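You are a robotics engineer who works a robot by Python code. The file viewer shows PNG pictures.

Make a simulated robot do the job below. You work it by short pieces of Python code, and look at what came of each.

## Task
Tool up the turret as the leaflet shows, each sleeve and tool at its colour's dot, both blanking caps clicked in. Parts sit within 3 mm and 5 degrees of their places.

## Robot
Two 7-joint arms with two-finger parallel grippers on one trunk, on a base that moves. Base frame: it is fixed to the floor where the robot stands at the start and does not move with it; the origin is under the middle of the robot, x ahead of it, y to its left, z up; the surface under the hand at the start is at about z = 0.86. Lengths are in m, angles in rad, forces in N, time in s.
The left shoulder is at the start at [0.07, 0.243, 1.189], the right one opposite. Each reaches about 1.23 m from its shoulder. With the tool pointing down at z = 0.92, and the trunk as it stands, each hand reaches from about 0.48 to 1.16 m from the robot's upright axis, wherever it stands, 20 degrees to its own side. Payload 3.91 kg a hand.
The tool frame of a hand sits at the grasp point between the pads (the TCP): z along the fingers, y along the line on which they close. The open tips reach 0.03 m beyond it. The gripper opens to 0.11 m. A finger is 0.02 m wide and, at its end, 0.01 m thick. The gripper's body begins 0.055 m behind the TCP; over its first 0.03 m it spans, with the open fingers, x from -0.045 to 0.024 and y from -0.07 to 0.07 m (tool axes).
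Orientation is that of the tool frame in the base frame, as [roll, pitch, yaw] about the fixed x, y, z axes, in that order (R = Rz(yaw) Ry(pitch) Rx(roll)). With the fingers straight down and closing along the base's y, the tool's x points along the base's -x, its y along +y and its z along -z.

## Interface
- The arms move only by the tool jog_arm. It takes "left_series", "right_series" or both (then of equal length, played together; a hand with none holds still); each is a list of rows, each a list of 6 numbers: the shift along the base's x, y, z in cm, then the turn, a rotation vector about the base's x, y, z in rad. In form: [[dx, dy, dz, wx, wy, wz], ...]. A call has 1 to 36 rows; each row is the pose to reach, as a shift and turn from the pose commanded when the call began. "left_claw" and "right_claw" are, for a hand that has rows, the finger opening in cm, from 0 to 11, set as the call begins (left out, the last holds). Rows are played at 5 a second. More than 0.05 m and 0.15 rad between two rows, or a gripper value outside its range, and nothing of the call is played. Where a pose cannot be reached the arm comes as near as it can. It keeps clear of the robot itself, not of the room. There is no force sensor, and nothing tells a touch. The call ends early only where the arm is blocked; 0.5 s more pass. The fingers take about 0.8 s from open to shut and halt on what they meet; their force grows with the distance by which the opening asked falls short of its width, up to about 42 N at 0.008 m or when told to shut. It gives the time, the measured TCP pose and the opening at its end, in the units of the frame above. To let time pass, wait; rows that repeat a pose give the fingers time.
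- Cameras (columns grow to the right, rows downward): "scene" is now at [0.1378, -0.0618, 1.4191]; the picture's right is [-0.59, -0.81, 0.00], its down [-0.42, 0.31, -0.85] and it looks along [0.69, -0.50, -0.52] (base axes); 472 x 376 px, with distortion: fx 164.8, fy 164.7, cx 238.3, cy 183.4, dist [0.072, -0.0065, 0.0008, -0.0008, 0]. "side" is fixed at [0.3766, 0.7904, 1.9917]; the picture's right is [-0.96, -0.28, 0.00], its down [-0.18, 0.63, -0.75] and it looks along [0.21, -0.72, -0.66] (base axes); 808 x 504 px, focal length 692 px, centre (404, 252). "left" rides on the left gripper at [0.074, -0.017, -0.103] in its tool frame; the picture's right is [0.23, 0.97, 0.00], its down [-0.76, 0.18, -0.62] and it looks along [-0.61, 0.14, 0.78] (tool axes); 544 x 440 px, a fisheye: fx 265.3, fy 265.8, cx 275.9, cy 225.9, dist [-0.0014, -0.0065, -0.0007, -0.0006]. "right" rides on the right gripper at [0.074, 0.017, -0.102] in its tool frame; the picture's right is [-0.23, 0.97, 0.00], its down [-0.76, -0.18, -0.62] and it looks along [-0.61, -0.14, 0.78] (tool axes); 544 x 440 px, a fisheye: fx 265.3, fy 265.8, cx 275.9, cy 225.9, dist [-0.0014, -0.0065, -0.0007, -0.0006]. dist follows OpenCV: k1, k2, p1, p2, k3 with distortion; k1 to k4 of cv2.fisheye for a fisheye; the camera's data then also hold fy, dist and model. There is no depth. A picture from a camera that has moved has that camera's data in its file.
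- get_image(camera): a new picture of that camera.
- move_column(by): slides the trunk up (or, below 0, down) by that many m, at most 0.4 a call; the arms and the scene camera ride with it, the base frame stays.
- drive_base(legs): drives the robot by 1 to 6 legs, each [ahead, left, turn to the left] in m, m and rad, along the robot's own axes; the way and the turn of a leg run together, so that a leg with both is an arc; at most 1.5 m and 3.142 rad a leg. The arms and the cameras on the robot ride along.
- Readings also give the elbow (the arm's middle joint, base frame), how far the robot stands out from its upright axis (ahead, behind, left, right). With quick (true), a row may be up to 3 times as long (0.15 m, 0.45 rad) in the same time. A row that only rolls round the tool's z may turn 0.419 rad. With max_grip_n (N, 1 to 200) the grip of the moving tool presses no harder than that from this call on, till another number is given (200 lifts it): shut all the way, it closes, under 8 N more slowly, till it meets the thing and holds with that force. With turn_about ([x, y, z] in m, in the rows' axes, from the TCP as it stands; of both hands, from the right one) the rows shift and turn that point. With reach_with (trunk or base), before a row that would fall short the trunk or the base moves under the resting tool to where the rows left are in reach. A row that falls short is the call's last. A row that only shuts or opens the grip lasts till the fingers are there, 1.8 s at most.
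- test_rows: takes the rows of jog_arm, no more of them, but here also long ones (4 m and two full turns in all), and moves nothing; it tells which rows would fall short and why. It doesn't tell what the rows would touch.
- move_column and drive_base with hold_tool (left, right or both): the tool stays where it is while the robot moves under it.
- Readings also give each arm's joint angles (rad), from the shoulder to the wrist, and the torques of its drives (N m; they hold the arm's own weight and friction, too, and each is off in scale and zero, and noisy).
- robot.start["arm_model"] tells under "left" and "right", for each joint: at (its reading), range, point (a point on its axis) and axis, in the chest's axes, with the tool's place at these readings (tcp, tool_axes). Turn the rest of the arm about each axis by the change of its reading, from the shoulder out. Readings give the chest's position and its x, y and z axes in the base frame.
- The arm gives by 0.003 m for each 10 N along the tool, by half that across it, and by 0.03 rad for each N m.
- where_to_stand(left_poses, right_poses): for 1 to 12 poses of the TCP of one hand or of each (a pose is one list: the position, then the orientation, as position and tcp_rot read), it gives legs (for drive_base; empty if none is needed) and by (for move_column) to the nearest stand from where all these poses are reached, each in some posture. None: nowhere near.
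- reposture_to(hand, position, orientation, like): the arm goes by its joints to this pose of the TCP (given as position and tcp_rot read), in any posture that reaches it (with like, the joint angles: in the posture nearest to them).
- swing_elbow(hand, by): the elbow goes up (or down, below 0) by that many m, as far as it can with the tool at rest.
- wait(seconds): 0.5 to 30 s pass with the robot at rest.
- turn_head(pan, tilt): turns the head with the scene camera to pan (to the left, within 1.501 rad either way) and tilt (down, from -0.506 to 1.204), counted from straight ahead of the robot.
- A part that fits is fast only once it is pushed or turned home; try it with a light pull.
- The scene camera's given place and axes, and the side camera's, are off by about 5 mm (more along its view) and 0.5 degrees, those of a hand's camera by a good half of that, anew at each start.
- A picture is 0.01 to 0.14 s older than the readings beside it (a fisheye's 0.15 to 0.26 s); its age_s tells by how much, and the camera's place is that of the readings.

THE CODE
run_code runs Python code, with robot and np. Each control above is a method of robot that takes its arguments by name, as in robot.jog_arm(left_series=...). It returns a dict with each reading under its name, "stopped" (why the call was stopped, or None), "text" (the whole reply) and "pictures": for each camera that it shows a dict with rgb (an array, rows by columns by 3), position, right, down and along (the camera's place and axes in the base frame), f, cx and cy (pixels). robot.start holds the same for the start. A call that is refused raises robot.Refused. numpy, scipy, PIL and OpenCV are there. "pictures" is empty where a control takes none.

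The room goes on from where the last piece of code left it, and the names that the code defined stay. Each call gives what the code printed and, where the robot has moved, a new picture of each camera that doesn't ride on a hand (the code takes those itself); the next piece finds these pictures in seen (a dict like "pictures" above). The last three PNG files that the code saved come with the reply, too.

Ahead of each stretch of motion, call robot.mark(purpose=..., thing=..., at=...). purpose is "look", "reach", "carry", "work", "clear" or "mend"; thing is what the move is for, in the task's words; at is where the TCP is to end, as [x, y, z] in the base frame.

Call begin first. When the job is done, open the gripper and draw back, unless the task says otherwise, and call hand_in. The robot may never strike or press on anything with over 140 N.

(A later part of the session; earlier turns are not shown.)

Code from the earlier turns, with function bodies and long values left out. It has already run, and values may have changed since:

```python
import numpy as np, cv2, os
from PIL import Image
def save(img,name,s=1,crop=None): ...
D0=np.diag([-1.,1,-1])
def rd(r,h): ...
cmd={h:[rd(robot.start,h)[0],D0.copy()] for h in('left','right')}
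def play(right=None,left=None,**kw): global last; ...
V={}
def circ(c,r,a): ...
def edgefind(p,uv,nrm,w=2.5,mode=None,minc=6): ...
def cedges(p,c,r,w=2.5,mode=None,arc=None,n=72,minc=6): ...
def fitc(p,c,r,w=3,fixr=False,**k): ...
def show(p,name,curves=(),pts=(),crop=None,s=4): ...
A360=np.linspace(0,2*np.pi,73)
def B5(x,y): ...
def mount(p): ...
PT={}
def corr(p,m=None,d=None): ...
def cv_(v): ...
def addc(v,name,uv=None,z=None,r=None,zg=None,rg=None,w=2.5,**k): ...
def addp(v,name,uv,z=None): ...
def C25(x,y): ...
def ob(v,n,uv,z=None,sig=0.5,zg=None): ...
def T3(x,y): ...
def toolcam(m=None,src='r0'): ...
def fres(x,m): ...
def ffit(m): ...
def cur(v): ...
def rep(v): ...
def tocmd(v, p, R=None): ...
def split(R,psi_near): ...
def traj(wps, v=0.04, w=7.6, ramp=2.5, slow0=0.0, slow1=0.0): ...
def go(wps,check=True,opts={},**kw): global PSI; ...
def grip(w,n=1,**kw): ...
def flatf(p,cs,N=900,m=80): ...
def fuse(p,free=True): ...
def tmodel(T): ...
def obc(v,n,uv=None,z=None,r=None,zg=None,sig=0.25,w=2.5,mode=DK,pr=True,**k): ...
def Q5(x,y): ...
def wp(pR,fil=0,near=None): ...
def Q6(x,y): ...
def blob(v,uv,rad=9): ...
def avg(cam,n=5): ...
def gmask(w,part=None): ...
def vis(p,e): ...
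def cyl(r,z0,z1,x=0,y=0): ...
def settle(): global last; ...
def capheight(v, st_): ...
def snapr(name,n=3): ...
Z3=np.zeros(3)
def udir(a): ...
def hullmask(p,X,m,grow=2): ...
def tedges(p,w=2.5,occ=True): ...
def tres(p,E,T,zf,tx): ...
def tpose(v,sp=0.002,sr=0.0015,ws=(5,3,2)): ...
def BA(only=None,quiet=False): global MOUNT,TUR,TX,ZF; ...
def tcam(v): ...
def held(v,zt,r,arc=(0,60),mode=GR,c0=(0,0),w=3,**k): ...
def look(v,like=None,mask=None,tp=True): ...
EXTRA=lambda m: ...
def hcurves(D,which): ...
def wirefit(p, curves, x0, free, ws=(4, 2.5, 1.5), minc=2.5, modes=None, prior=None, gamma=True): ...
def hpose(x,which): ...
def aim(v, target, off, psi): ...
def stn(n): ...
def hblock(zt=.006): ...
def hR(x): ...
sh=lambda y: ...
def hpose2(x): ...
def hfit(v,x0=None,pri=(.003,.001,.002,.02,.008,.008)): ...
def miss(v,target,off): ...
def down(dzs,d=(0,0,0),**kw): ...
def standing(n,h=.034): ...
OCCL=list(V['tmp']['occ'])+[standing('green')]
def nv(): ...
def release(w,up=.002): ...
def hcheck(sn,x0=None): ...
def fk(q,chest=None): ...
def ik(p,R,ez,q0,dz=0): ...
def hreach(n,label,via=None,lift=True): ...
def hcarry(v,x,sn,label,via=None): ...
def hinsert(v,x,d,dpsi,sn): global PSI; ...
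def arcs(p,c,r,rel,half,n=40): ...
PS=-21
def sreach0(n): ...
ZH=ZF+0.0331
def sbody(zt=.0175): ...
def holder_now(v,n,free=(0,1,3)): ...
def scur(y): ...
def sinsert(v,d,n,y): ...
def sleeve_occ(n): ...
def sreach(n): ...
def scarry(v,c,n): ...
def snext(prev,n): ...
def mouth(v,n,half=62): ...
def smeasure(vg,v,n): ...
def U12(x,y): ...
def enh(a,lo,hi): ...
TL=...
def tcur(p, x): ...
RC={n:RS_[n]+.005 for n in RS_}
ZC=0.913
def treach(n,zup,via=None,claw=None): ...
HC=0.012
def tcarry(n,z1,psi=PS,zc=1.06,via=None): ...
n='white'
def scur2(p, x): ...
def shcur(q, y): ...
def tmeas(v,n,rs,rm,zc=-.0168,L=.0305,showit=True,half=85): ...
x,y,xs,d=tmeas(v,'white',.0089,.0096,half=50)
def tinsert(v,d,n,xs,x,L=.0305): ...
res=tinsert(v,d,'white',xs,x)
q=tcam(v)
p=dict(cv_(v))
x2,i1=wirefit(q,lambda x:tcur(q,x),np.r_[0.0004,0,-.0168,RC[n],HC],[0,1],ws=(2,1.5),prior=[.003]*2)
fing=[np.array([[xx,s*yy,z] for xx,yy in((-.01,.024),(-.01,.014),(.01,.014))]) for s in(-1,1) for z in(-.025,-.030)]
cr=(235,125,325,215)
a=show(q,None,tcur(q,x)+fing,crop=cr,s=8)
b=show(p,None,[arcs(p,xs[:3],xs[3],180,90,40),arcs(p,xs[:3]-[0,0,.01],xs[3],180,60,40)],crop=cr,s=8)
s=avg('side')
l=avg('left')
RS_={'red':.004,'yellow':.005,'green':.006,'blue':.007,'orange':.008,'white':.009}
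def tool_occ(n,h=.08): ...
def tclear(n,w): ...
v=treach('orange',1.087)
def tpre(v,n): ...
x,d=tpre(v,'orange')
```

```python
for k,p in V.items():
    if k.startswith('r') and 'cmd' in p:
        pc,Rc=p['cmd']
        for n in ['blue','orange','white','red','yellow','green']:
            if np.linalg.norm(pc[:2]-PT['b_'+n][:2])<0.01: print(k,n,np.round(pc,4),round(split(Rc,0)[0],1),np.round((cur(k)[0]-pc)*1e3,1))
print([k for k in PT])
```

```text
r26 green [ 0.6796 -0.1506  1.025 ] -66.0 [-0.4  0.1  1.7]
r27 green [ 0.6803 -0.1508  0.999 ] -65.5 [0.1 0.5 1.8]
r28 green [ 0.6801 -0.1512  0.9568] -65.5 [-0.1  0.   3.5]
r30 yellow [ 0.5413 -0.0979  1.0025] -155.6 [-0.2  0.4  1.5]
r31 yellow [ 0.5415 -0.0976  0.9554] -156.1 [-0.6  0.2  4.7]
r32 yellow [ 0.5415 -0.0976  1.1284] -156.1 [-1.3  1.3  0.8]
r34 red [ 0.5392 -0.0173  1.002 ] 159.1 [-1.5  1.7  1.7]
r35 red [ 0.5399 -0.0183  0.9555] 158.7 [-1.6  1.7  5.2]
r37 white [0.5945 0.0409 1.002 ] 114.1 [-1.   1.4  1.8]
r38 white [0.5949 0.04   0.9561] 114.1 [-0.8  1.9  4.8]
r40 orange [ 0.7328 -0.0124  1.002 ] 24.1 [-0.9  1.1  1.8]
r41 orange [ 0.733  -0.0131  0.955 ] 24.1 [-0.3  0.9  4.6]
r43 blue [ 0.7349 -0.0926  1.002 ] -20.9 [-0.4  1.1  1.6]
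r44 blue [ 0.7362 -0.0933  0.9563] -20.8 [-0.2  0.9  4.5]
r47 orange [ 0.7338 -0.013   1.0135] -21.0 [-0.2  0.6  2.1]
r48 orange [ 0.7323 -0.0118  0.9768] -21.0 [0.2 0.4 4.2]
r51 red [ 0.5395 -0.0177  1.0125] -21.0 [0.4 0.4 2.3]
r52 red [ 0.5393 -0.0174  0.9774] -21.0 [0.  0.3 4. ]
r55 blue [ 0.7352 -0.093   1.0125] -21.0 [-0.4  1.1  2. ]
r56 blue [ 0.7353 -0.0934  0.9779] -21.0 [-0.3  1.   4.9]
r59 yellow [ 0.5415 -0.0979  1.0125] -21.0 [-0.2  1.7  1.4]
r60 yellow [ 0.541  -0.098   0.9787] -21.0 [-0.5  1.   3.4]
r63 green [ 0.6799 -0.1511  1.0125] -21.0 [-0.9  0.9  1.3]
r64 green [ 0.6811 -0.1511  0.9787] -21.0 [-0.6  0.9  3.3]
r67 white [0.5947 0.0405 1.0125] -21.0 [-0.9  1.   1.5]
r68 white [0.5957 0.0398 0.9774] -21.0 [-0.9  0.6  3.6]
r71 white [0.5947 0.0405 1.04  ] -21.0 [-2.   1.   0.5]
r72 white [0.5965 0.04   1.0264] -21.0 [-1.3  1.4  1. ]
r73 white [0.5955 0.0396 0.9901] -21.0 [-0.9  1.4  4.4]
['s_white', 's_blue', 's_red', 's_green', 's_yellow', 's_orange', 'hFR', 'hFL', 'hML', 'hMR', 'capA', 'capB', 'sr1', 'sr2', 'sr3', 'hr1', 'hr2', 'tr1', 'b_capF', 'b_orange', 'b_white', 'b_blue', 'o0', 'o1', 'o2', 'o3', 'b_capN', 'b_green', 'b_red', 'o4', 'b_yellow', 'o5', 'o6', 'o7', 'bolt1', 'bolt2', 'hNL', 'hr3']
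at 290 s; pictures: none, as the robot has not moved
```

```python
def tgrab(v,d,n,zrel=.0168,force=20):
    p0,R0=cmd['right']
    go([(p0+[-d[0]*.8,-d[1]*.8,-(d[2]-zrel)-.0003],PS,0,Z3)],opts=dict(v=0.015))
    r=grip(0,max_grip_n=force); w=r['right_width']; print('width',w,'expected',2*RC[n])
    return abs(w-2*RC[n])<0.002
n='orange'
if tgrab(v,d,n):
    vg=nv(); snapr(vg)
    v=tcarry(n,1.028)
    x,y,xs,d=tmeas(v,n,RS_[n]-.0001,RS_[n]+.0008,half=50)
```

```text
rows 4 t 291.5 stopped None p [ 0.8553 -0.7071  0.9299] err mm [-1.4  3.2  0.7] rot err [-0.0019  0.005   0.0009] w 0.0408 q [1.265, 1.03, -1.541, 1.065, -1.597, 1.286, -2.738]
t 292.9 stopped None p [ 0.8553 -0.7073  0.93  ] err mm [-1.4  3.   0.8] rot err [-0.0026  0.0032  0.0009] w 0.0253 q [1.265, 1.03, -1.541, 1.065, -1.599, 1.285, -2.738]
width 0.0253 expected 0.026000000000000002
r75 meas-cmd [-1.   1.9  0.8] rot [-2.2  3.3  0.6]
rows 25 t 299.1 stopped None p [ 0.7316 -0.0114  1.0288] err mm [-1.5  1.4  0.8] rot err [ 0.0029  0.0032 -0.0001] w 0.0253 q [1.382, 0.527, -1.581, 1.808, -1.759, 1.501, -1.487]
r76 meas-cmd [-0.7  1.2  1.8] rot [ 0.6  2.9 -1. ]
r76 dv [ 0.3  0.   0.1 -0.1 -0.1 -0. ] n 242 med px 0.14 tcp [ 0.7328 -0.0115  1.0299]
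collar [  1.12  -0.08 -16.8   13.    12.  ] 0.29 [(27, -0.15), (25, 0.1), (6, -0.66), (8, -0.42)]
shank end [  0.92   0.01 -59.3    7.9 ] 0.1 [(23, -0.02)]
sleeve [ 0.34  0.03  0.    0.   -0.1 ] [ 0.7332 -0.012   0.9637  0.0173  0.0087] 0.13 [(31, 0.01), (24, -0.06), (30, -0.0)]
r76 part - target, mm [0.31 0.12 6.91] tilt mrad [0.5 2.8] psi -21.06
at 300 s; pictures: scene, side, a.png, b.png
```

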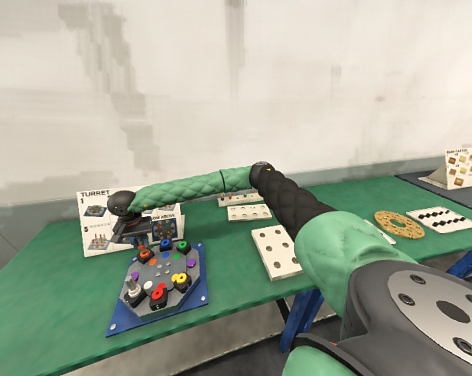

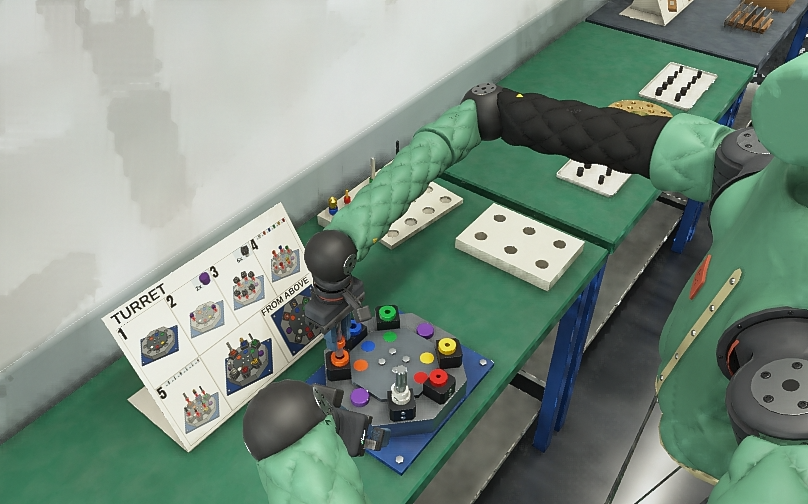

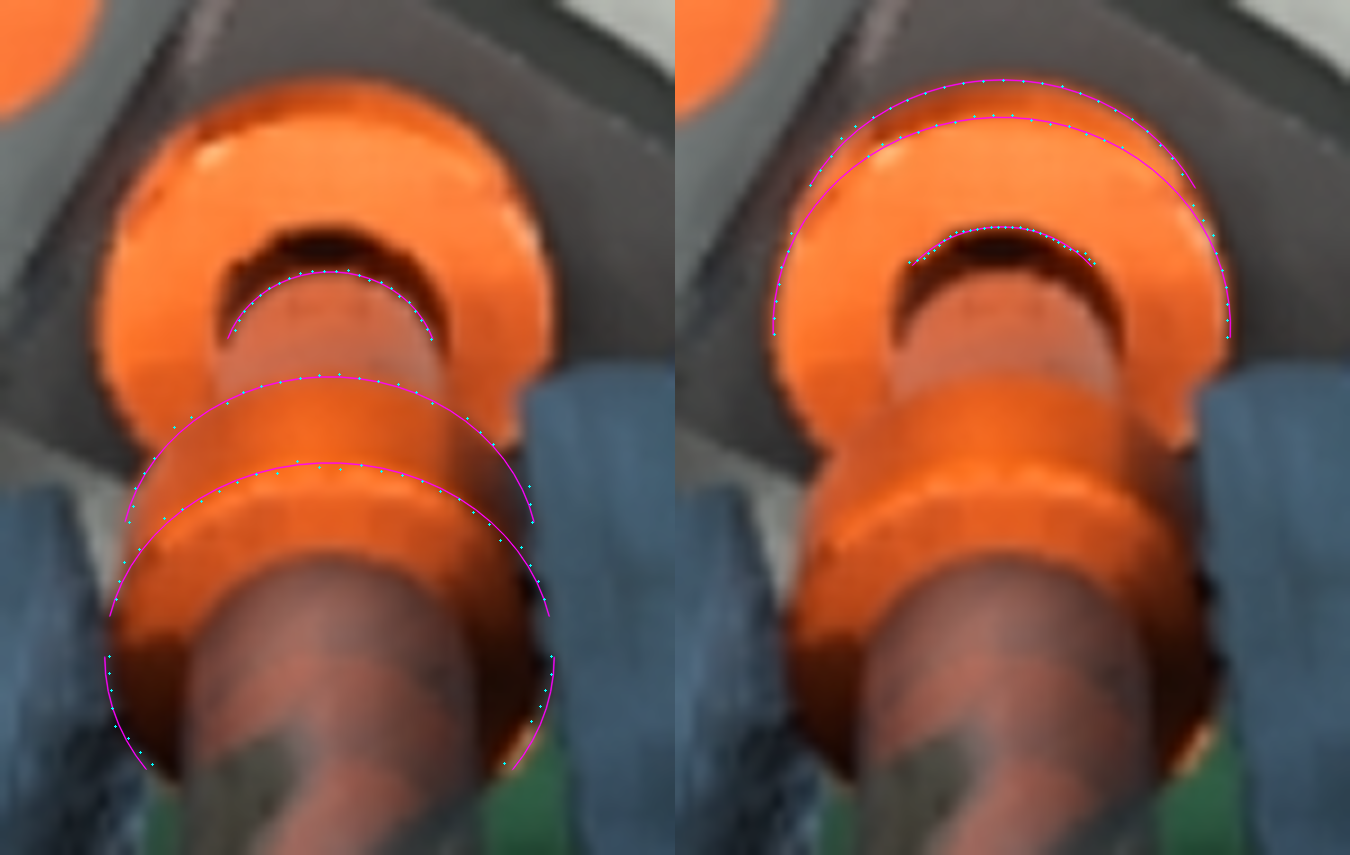

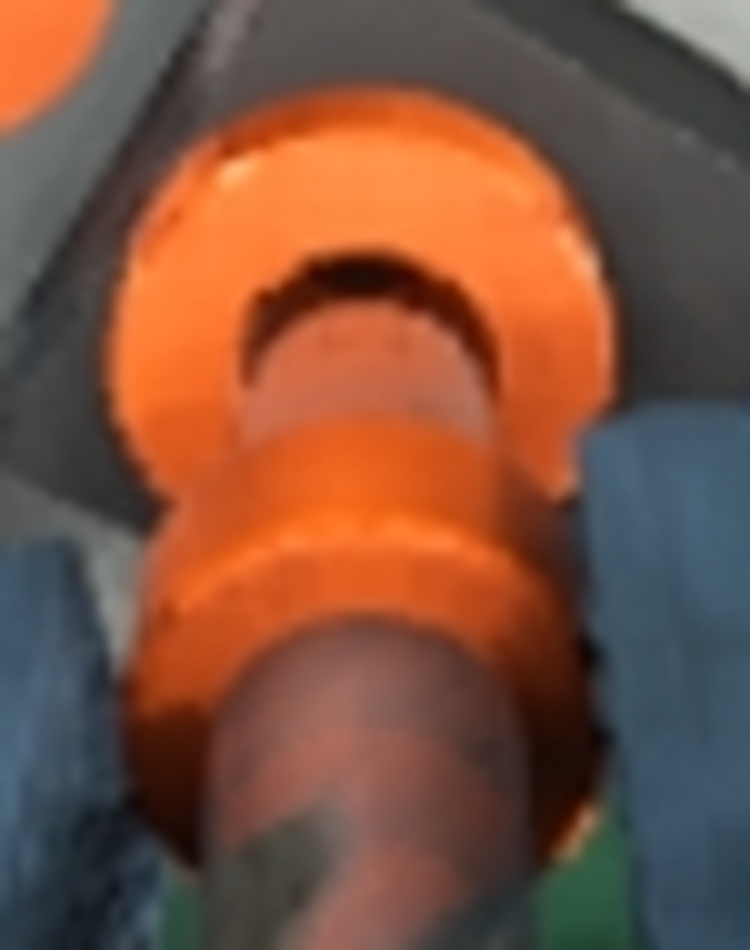

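```python
res=tinsert(v,d,n,xs,x,L=.0300); print(res)
```

```text
t 300.7 stopped None p [ 0.7311 -0.0125  1.0152] err mm [-1.7  0.4  0.1] rot err [-0.0004  0.0034 -0.0011] w 0.0253 q [1.368, 0.527, -1.588, 1.803, -1.773, 1.489, -1.489]
t 302.1 stopped None p [ 0.7314 -0.0111  0.9961] err mm [-1.4  1.8  6.5] rot err [-0.0011  0.0015 -0.0011] w 0.0253 q [1.353, 0.52, -1.613, 1.785, -1.794, 1.461, -1.494]
r77 meas-cmd [-1.1  1.3  6.7] rot [ 0.7  1.  -0.5]
r77 dv [ 0.5  0.3 -0.7 -0.9  0.1 -0.1] n 217 med px 0.15 tcp [ 0.7323 -0.0114  0.9956]
r77 part - target, mm [0.09 0.05 3.11] tilt mrad [-0.2  1. ] psi -21.03
('r77', array([0.0001, 0.    , 0.0031]))
at 303 s; pictures: scene, side, b.png
```

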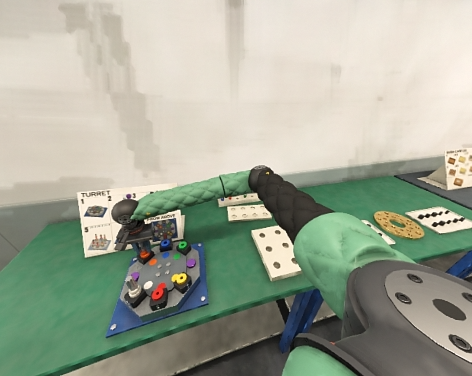

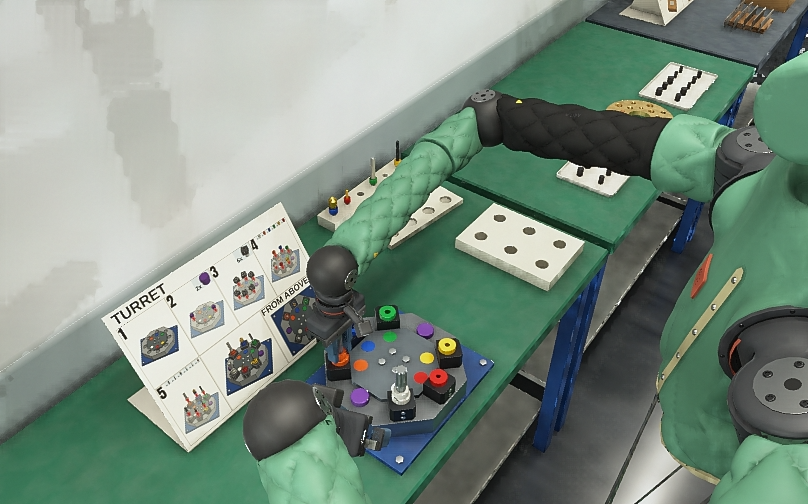

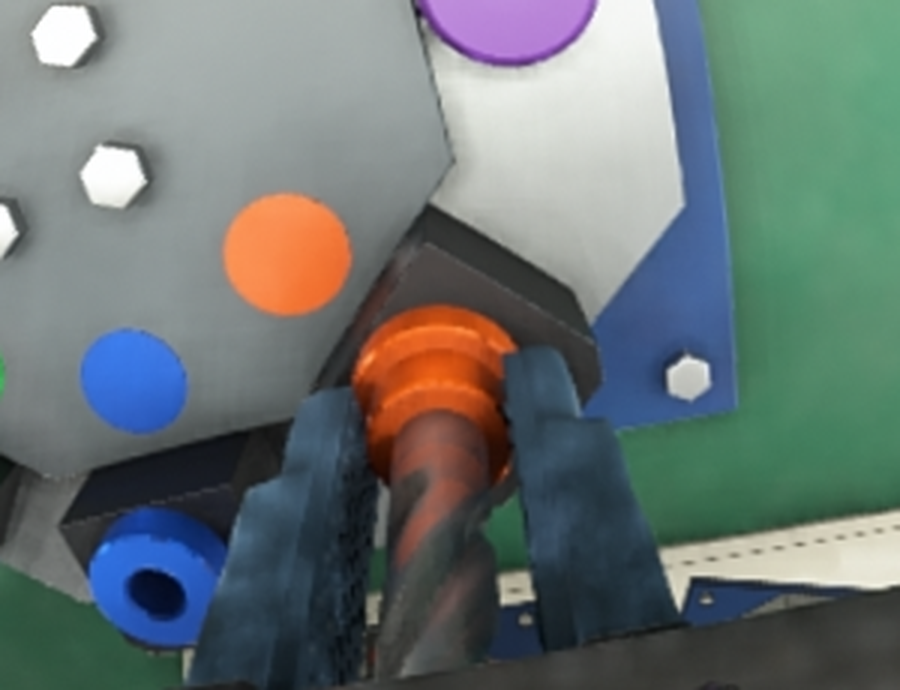

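```python
vs=res[0]
tclear('orange',3.6)
v=nv(); look(v,vs,mask=gmask(.036,np.vstack([cyl(.014,-.035,.065)])))
for k in(vs,v):
    p=dict(cv_(k)); p.pop('mask',None)
    f=lambda x:tcur(p,x[:5])+[arcs(p,np.r_[x[5:7],ZH+.010],.0173,180,60,30),arcs(p,np.r_[x[5:7],ZH],.0173,180,50,30)]
    x0=np.r_[xs[:2],ZH+.010+.002+HC,RC[n],HC,xs[:2]]
    z,info=wirefit(p,f,x0,[0,1,2,5,6],ws=(2.5,1.5,1.2),prior=[.001,.001,.003,.001,.001]); print(k,np.round((z-x0)*1e3,2),round(info['med'],2),info['by'])
    show(p,'a.png' if k==vs else 'b.png',f(z),[info['e']],crop=(230,120,330,220),s=8)
```

```text
t 303.5 stopped None p [ 0.7306 -0.0113  0.9947] err mm [-2.2  1.6  1.1] rot err [-0.003   0.0022 -0.0011] w 0.0365 q [1.353, 0.52, -1.613, 1.789, -1.794, 1.463, -1.491]
r78 meas-cmd [-1.4  1.1  1.3] rot [-1.4  2.4 -1. ]
r78 dv [ 0.3  0.4  0.2 -0.5  0.2  0. ] n 220 med px 0.15 tcp [ 0.7316 -0.0115  0.9951]
r77 [ 0.26 -0.06  0.37  0.    0.    0.49 -0.29] 0.16 [(24, -0.37), (28, 0.24), (6, -0.59), (7, -0.03), (25, 0.03), (30, -0.0)]
r78 [ 0.49 -0.11 -0.07  0.    0.    0.54 -0.27] 0.2 [(26, -0.41), (27, 0.24), (7, -0.81), (7, -0.12), (20, 0.01), (30, -0.03)]
at 304 s; pictures: scene, side, a.png, b.png
```

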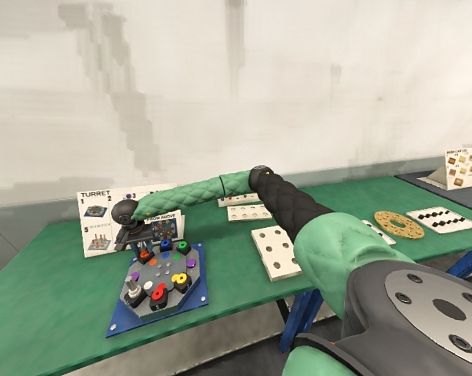

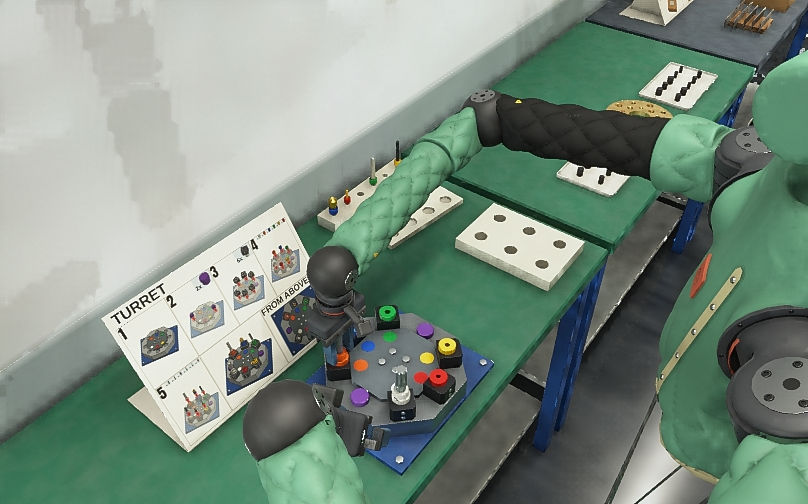

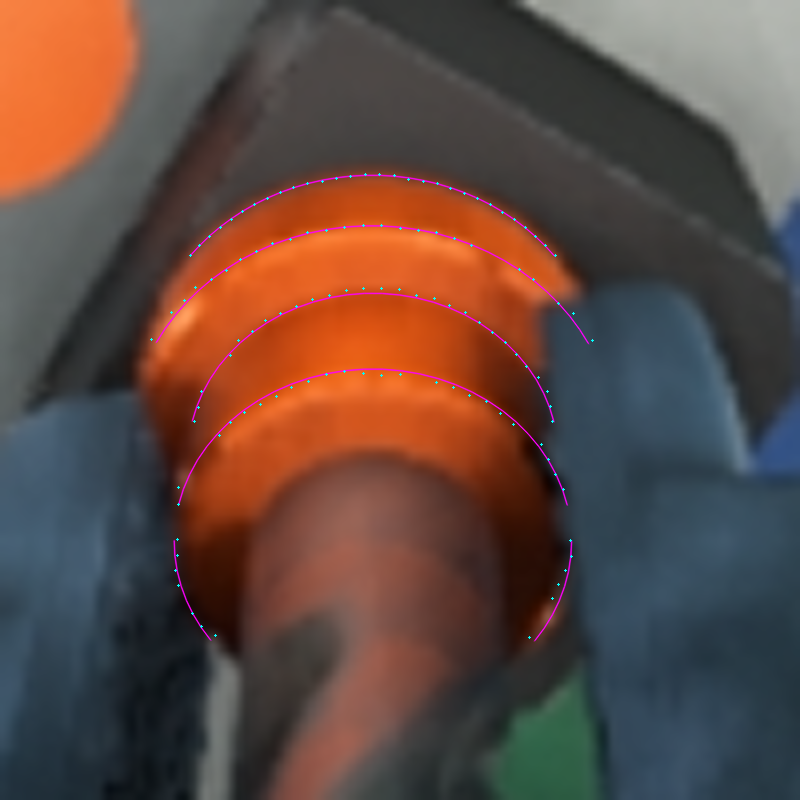

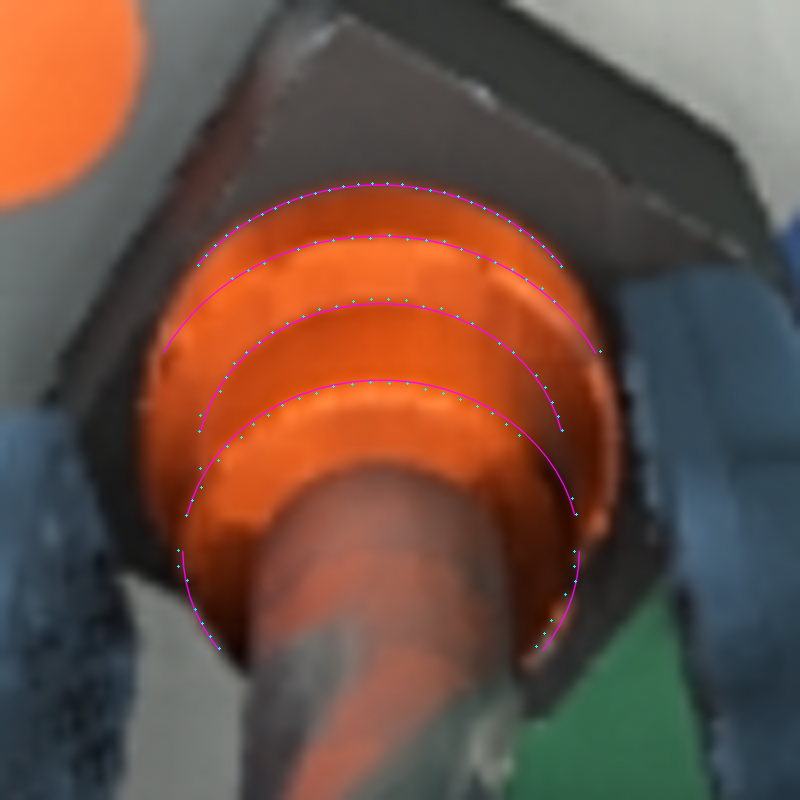

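```python
n='red'
v=treach(n,1.092)
x,d=tpre(v,n)
```

```text
rows 21 t 309.4 stopped None p [ 0.9143 -0.5587  0.9517] err mm [-0.7  0.8  0.7] rot err [-0.0011  0.0015 -0.0011] w 0.0365 q [1.312, 0.897, -1.548, 1.14, -1.644, 1.335, -2.525]
r79 meas-cmd [-0.7 -0.2  1.3] rot [-1.   2.1 -0.7]
red [ 0.9142 -0.559   0.913   0.009   0.012 ] [-0.8 -0.9  0.   0.   0. ] 0.18 [(30, 0.21), (30, -0.16), (8, -0.06), (8, -0.19)]
 free r [-0.1  0.1  0.  -0.1  0. ] 0.16
tcp - collar top [ 0.  -0.7 39.3]
at 310 s; pictures: scene, side, a.png, b.png
```

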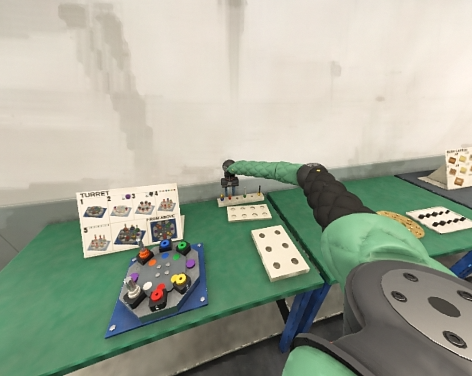

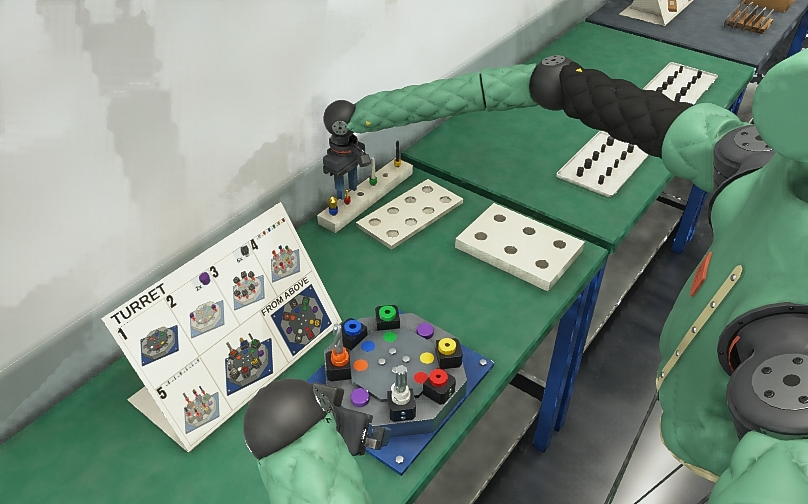

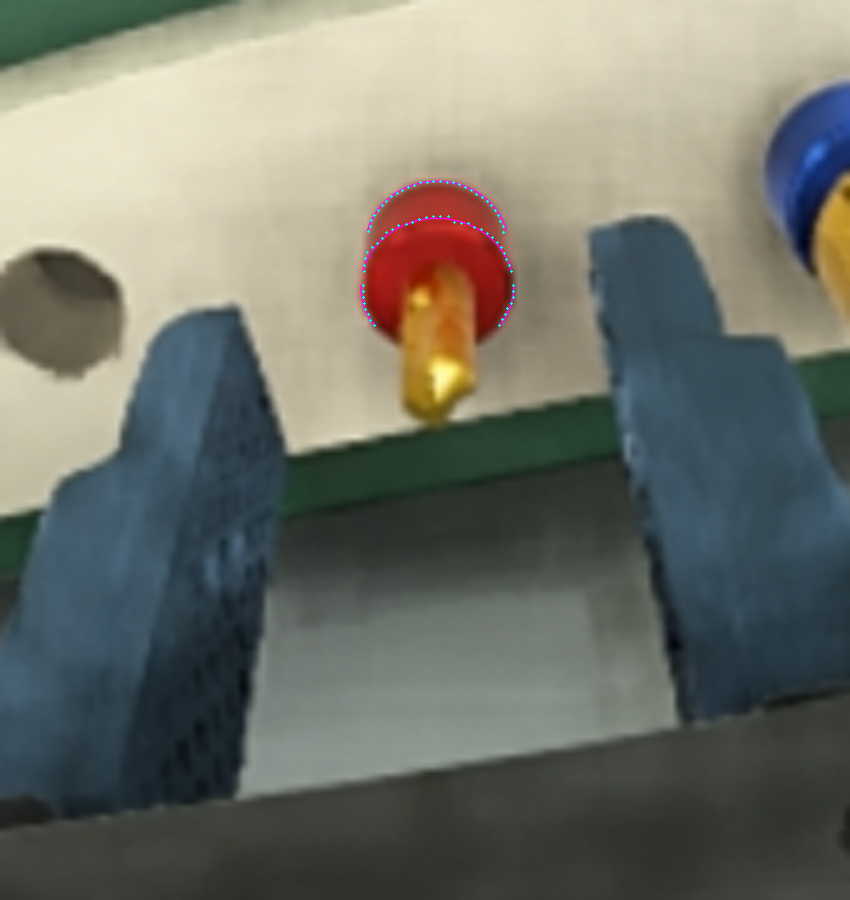

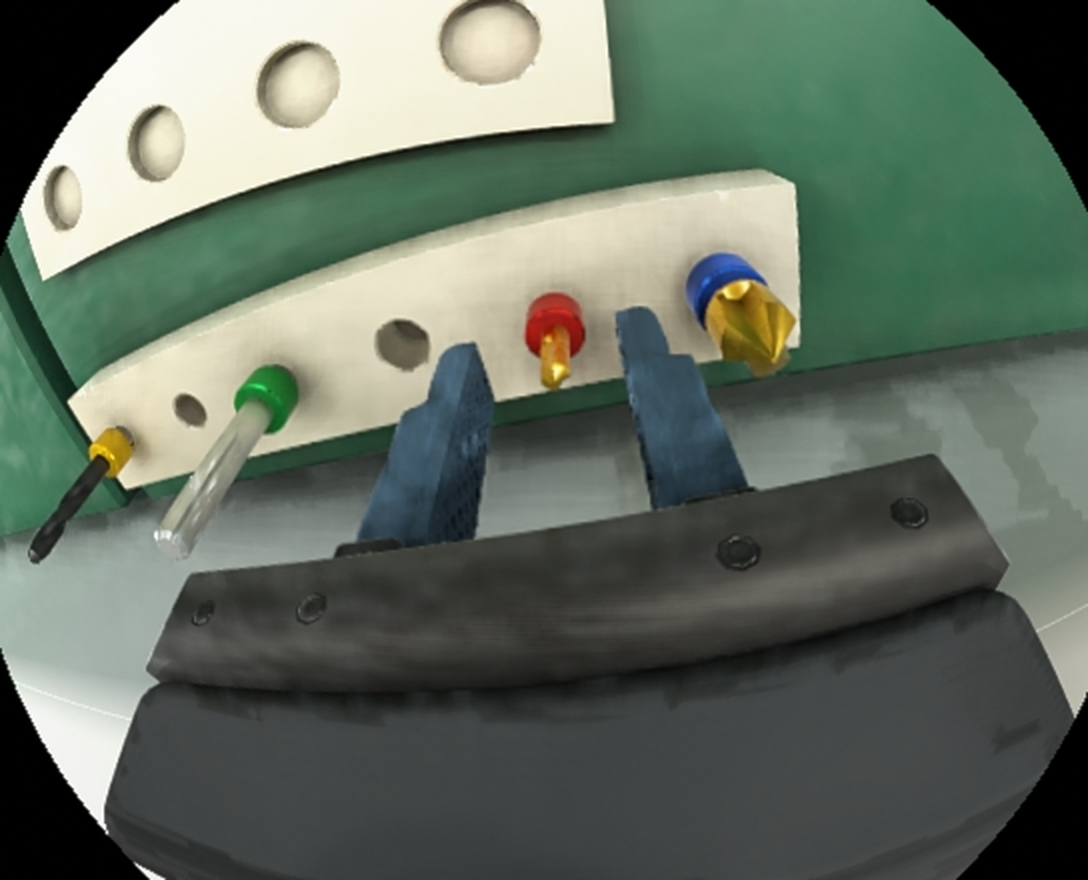

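```python
if tgrab(v,d,n):
    vg=nv(); snapr(vg)
    v=tcarry(n,1.0275)
    x,y,xs,d=tmeas(v,n,RS_[n]-.0001,RS_[n]+.0008,half=50)
```

```text
rows 4 t 310.9 stopped None p [ 0.9137 -0.5572  0.9286] err mm [-1.3  1.7  0.4] rot err [-0.0004  0.0034 -0.0011] w 0.0365 q [1.288, 0.883, -1.55, 1.119, -1.648, 1.311, -2.531]
t 312.7 stopped None p [ 0.9134 -0.5568  0.9288] err mm [-1.6  2.1  0.6] rot err [-0.0034  0.0013 -0.0001] w 0.0167 q [1.29, 0.885, -1.55, 1.122, -1.653, 1.307, -2.527]
width 0.0167 expected 0.018000000000000002
r80 meas-cmd [-1.3  2.2  1.5] rot [-3.1  0.9 -0.4]
rows 24 t 318.4 stopped None p [ 0.5376 -0.0147  1.0287] err mm [-1.9  3.   1.2] rot err [-0.0019  0.005  -0.0001] w 0.0167 q [1.326, 0.602, -1.614, 2.222, -1.845, 1.546, -1.147]
r81 meas-cmd [-0.8  1.   1.9] rot [-0.1  4.7 -1.5]
r81 dv [ 0.6  0.4 -0.   0.  -0.   0. ] n 90 med px 0.11 tcp [ 0.5393 -0.0163  1.0294]
collar [  0.49  -0.13 -16.8    9.    12.  ] 0.17 [(12, -0.11), (25, -0.05), (4, -0.84), (8, -0.27)]
shank end [  0.7   -0.33 -59.3    3.9 ] 0.16 [(24, -0.04)]
sleeve [ 0.22 -0.56  0.    0.    0.07] [ 0.5394 -0.0175  0.9637  0.0173  0.0049] 0.16 [(38, 0.1), (22, -0.16), (30, -0.03)]
r81 part - target, mm [0.17 0.58 6.37] tilt mrad [-0.1  4.7] psi -21.09
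at 319 s; pictures: scene, side, a.png, b.png
```

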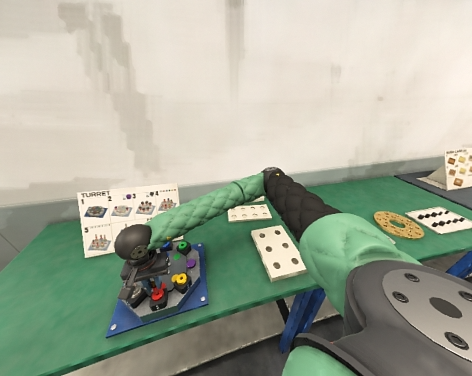

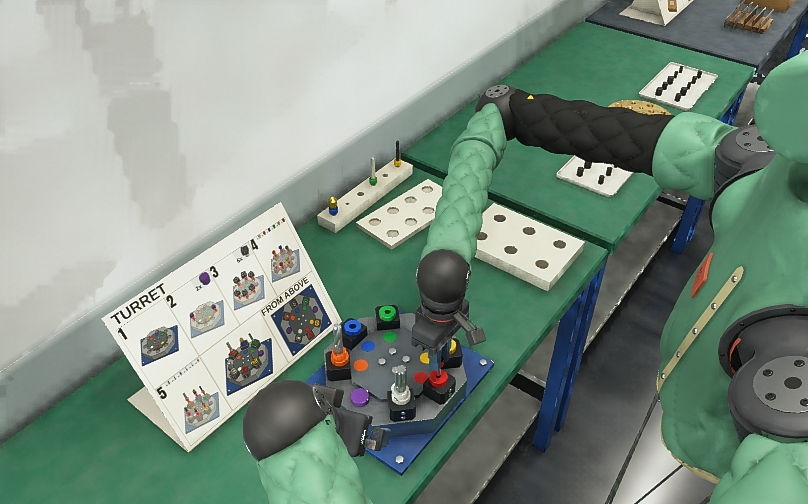

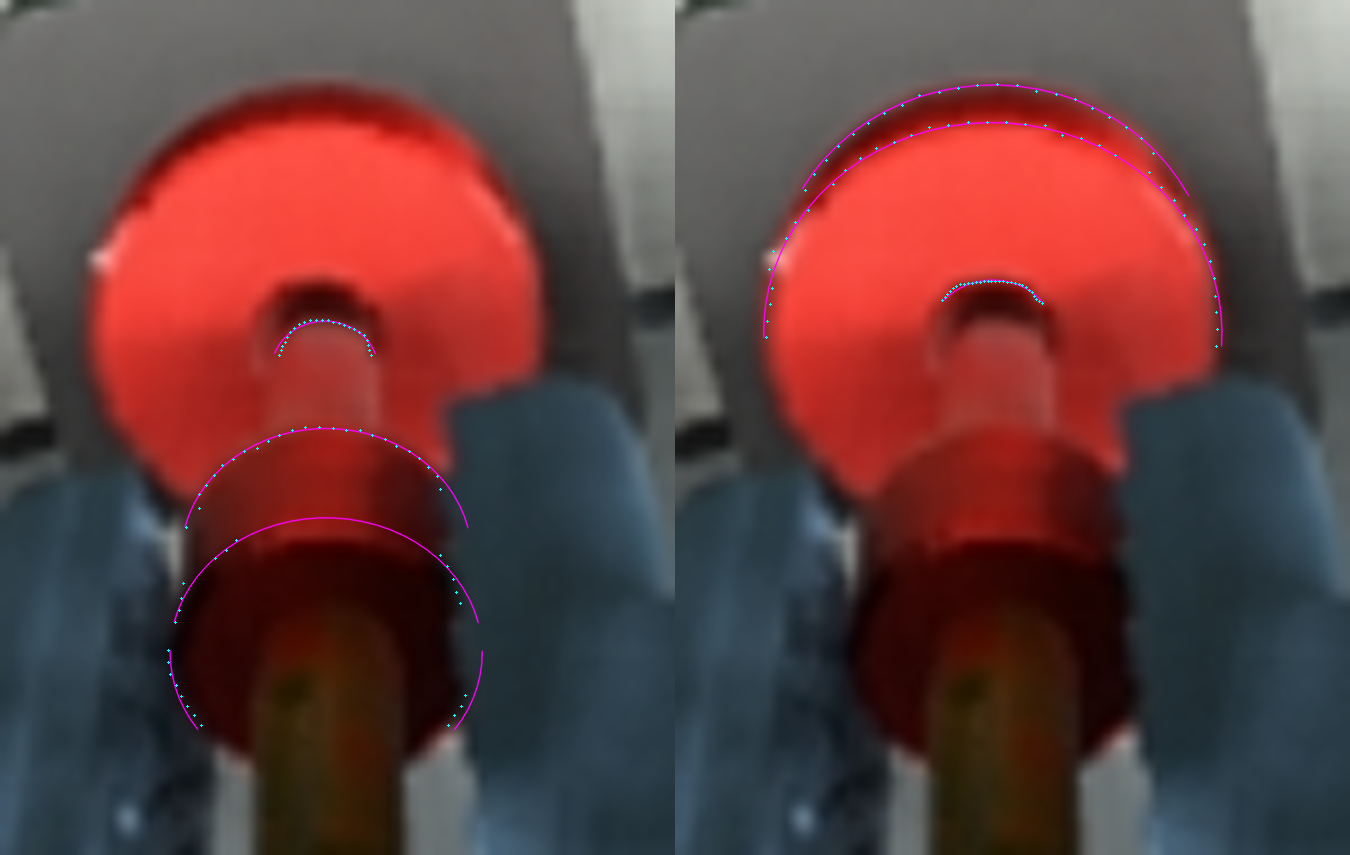

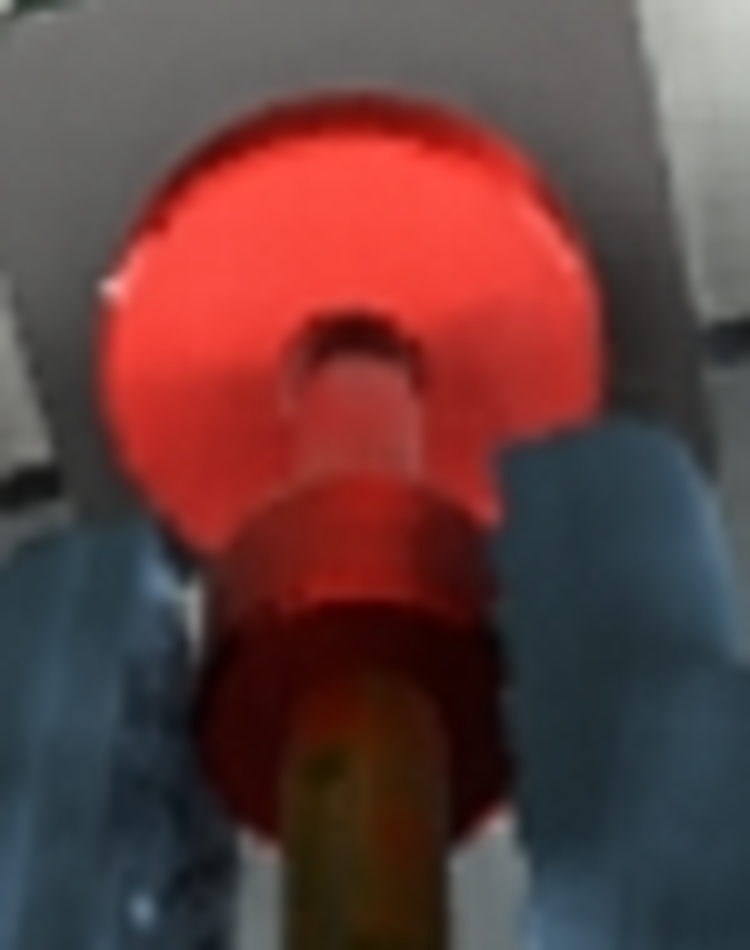

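```python
res=tinsert(v,d,n,xs,x,L=.0290); print(res)
```

```text
t 320.0 stopped None p [ 0.5365 -0.0158  1.0172] err mm [-2.8  2.5  2.1] rot err [ 0.0007  0.0062 -0.0011] w 0.0167 q [1.311, 0.604, -1.627, 2.217, -1.868, 1.536, -1.15]
t 321.2 stopped None p [ 0.5387 -0.0164  0.9944] err mm [-0.6  1.9  3.8] rot err [ 0.0018  0.0057 -0.0011] w 0.0167 q [1.299, 0.604, -1.655, 2.203, -1.897, 1.508, -1.155]
r82 meas-cmd [-0.5  1.4  4.7] rot [2.2 4.9 1. ]
r82 dv [ 0.2 -0.6 -0.3  0.3 -0.2 -0.7] n 97 med px 0.15 tcp [ 0.539  -0.0175  0.9951]
r82 part - target, mm [-0.13 -0.25  2.54] tilt mrad [2.5 4.7] psi -20.98
('r82', array([-0.0001, -0.0003,  0.0025]))
at 322 s; pictures: scene, side, b.png
```

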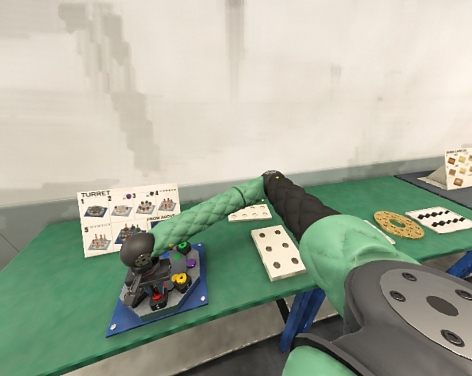

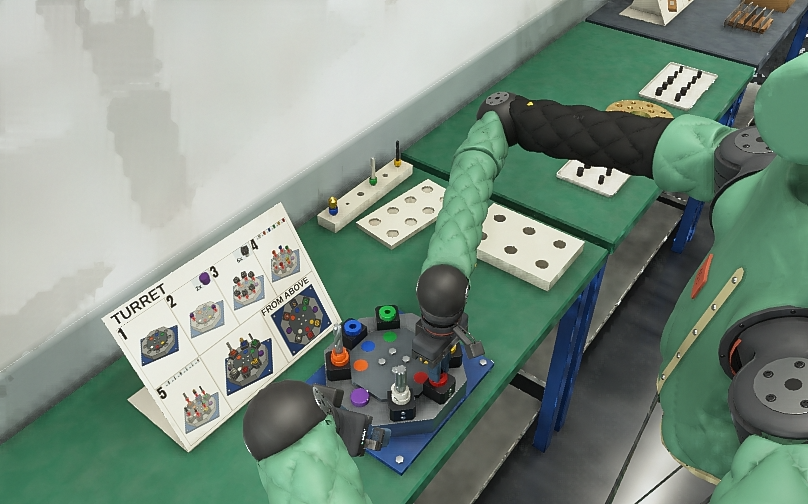

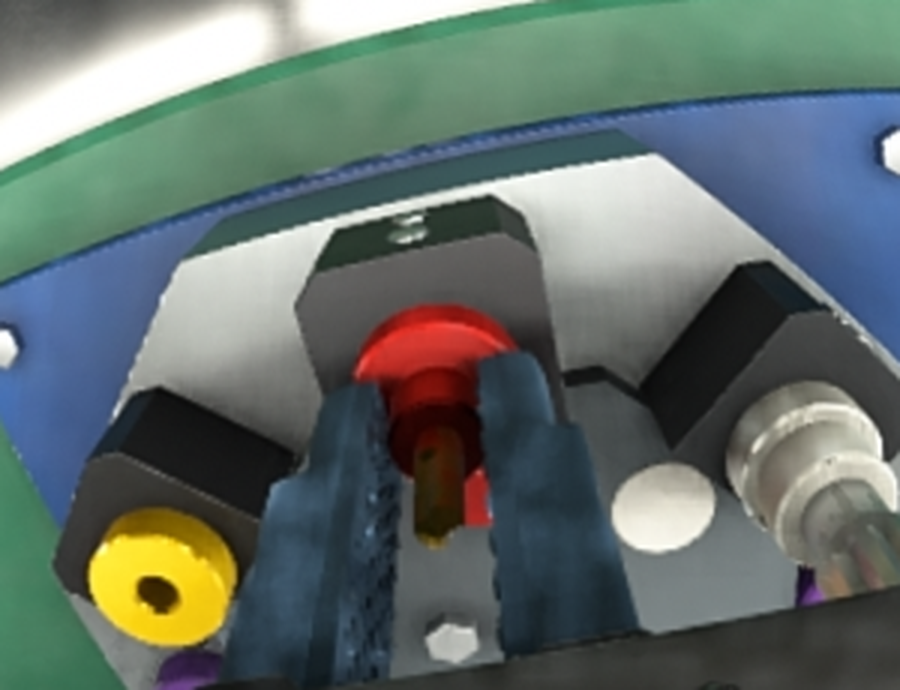

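```python
tclear('red',4.0); OCCL[-1]=tool_occ('red',.045)
n='blue'
v=treach(n,1.058)
x,d=tpre(v,n)
```

```text
t 322.4 stopped None p [ 0.537  -0.0167  0.9954] err mm [-2.3  1.6  0.8] rot err [-0.0041 -0.0006 -0.0031] w 0.04 q [1.3, 0.6, -1.658, 2.208, -1.902, 1.515, -1.148]
rows 21 t 327.4 stopped None p [ 0.9334 -0.507   0.9516] err mm [-1.1  2.   0.6] rot err [-0.0004  0.0034  0.0009] w 0.04 q [1.321, 0.834, -1.552, 1.133, -1.656, 1.344, -2.47]
r83 meas-cmd [-1.   1.9  2.1] rot [-1.   2.7  0.7]
blue [ 0.9347 -0.5078  0.913   0.012   0.012 ] [ 0.2 -0.2  0.   0.   0. ] 0.35 [(21, 0.06), (11, 0.88), (4, -0.19), (5, 0.15)]
 free r [ 0.5 -0.1  0.   0.4  0. ] 0.21
tcp - collar top [-1.2  0.7 40.1]
at 328 s; pictures: scene, side, a.png, b.png
```

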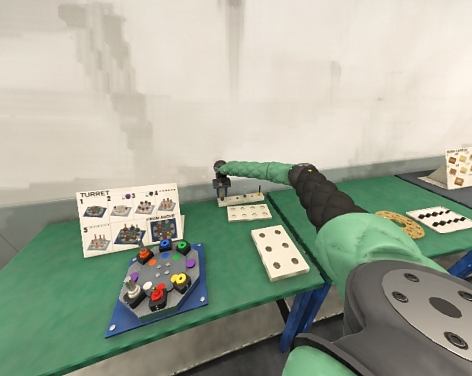

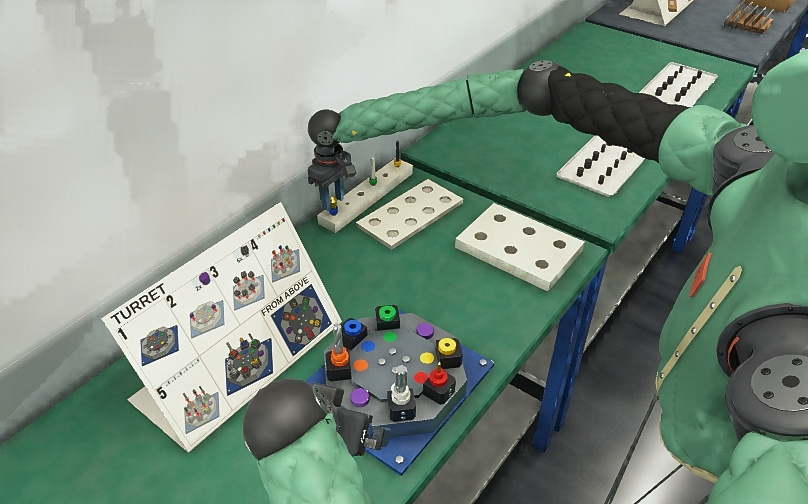

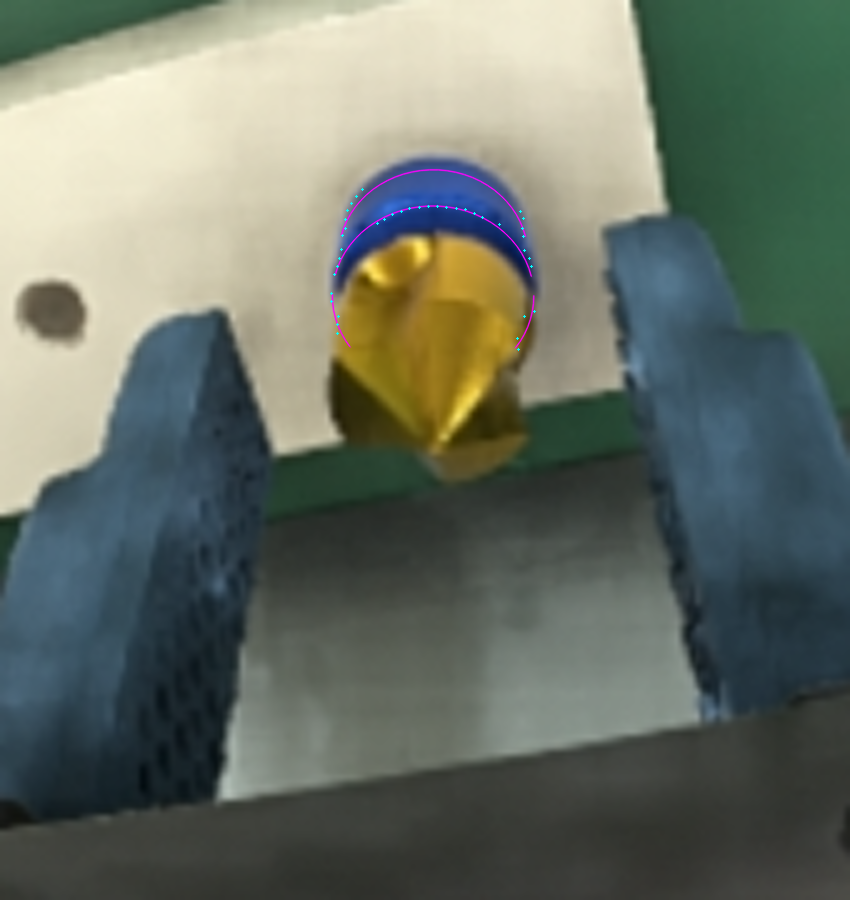

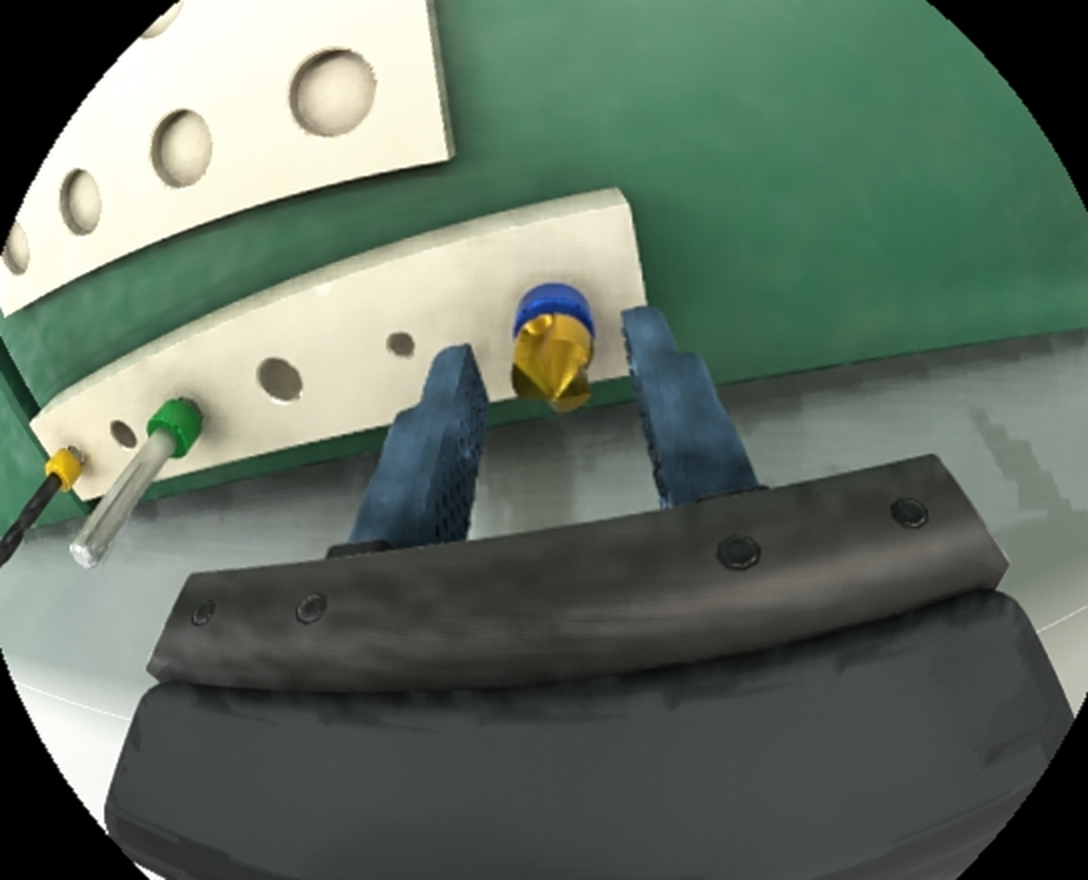

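```python
p=dict(cv_(v)); p.pop('mask',None)
x0=np.r_[x[0]-.0013,x[1]+.0005,ZC,RC[n],HC]
f=lambda x:[arcs(p,x[:3]-[0,0,x[4]],x[3],180,80,40)]
for free in([0,1],[0,1,3]):
    x,info=wirefit(p,f,x0,free,ws=(2,1.5),prior=[.003]*len(free)); print(x,np.round((x-x0)*1e3,2),info['med'],info['by'])
x,info=wirefit(p,f,x0,[0,1],ws=(2,1.5),prior=[.003]*2)
d=cur(v)[0]-x[:3]; print(np.round(d*1e3,1))
show(p,'a.png',tcur(p,x)+[circ(np.r_[x[:2],.922],.011,A360),circ(np.r_[x[:2],.932],.011,A360)],[info['e']],crop=(235,125,320,220),s=9)
```

```text
[ 0.9334 -0.5068  0.913   0.012   0.012 ] [0.04 0.56 0.   0.   0.  ] 0.07353805247903408 [(40, -0.02)]
[ 0.9331 -0.5066  0.913   0.0117  0.012 ] [-0.23  0.75  0.   -0.26  0.  ] 0.0999281071187488 [(40, 0.03)]
[ 0.1 -0.4 40.1]
at 328 s; pictures: a.png
```

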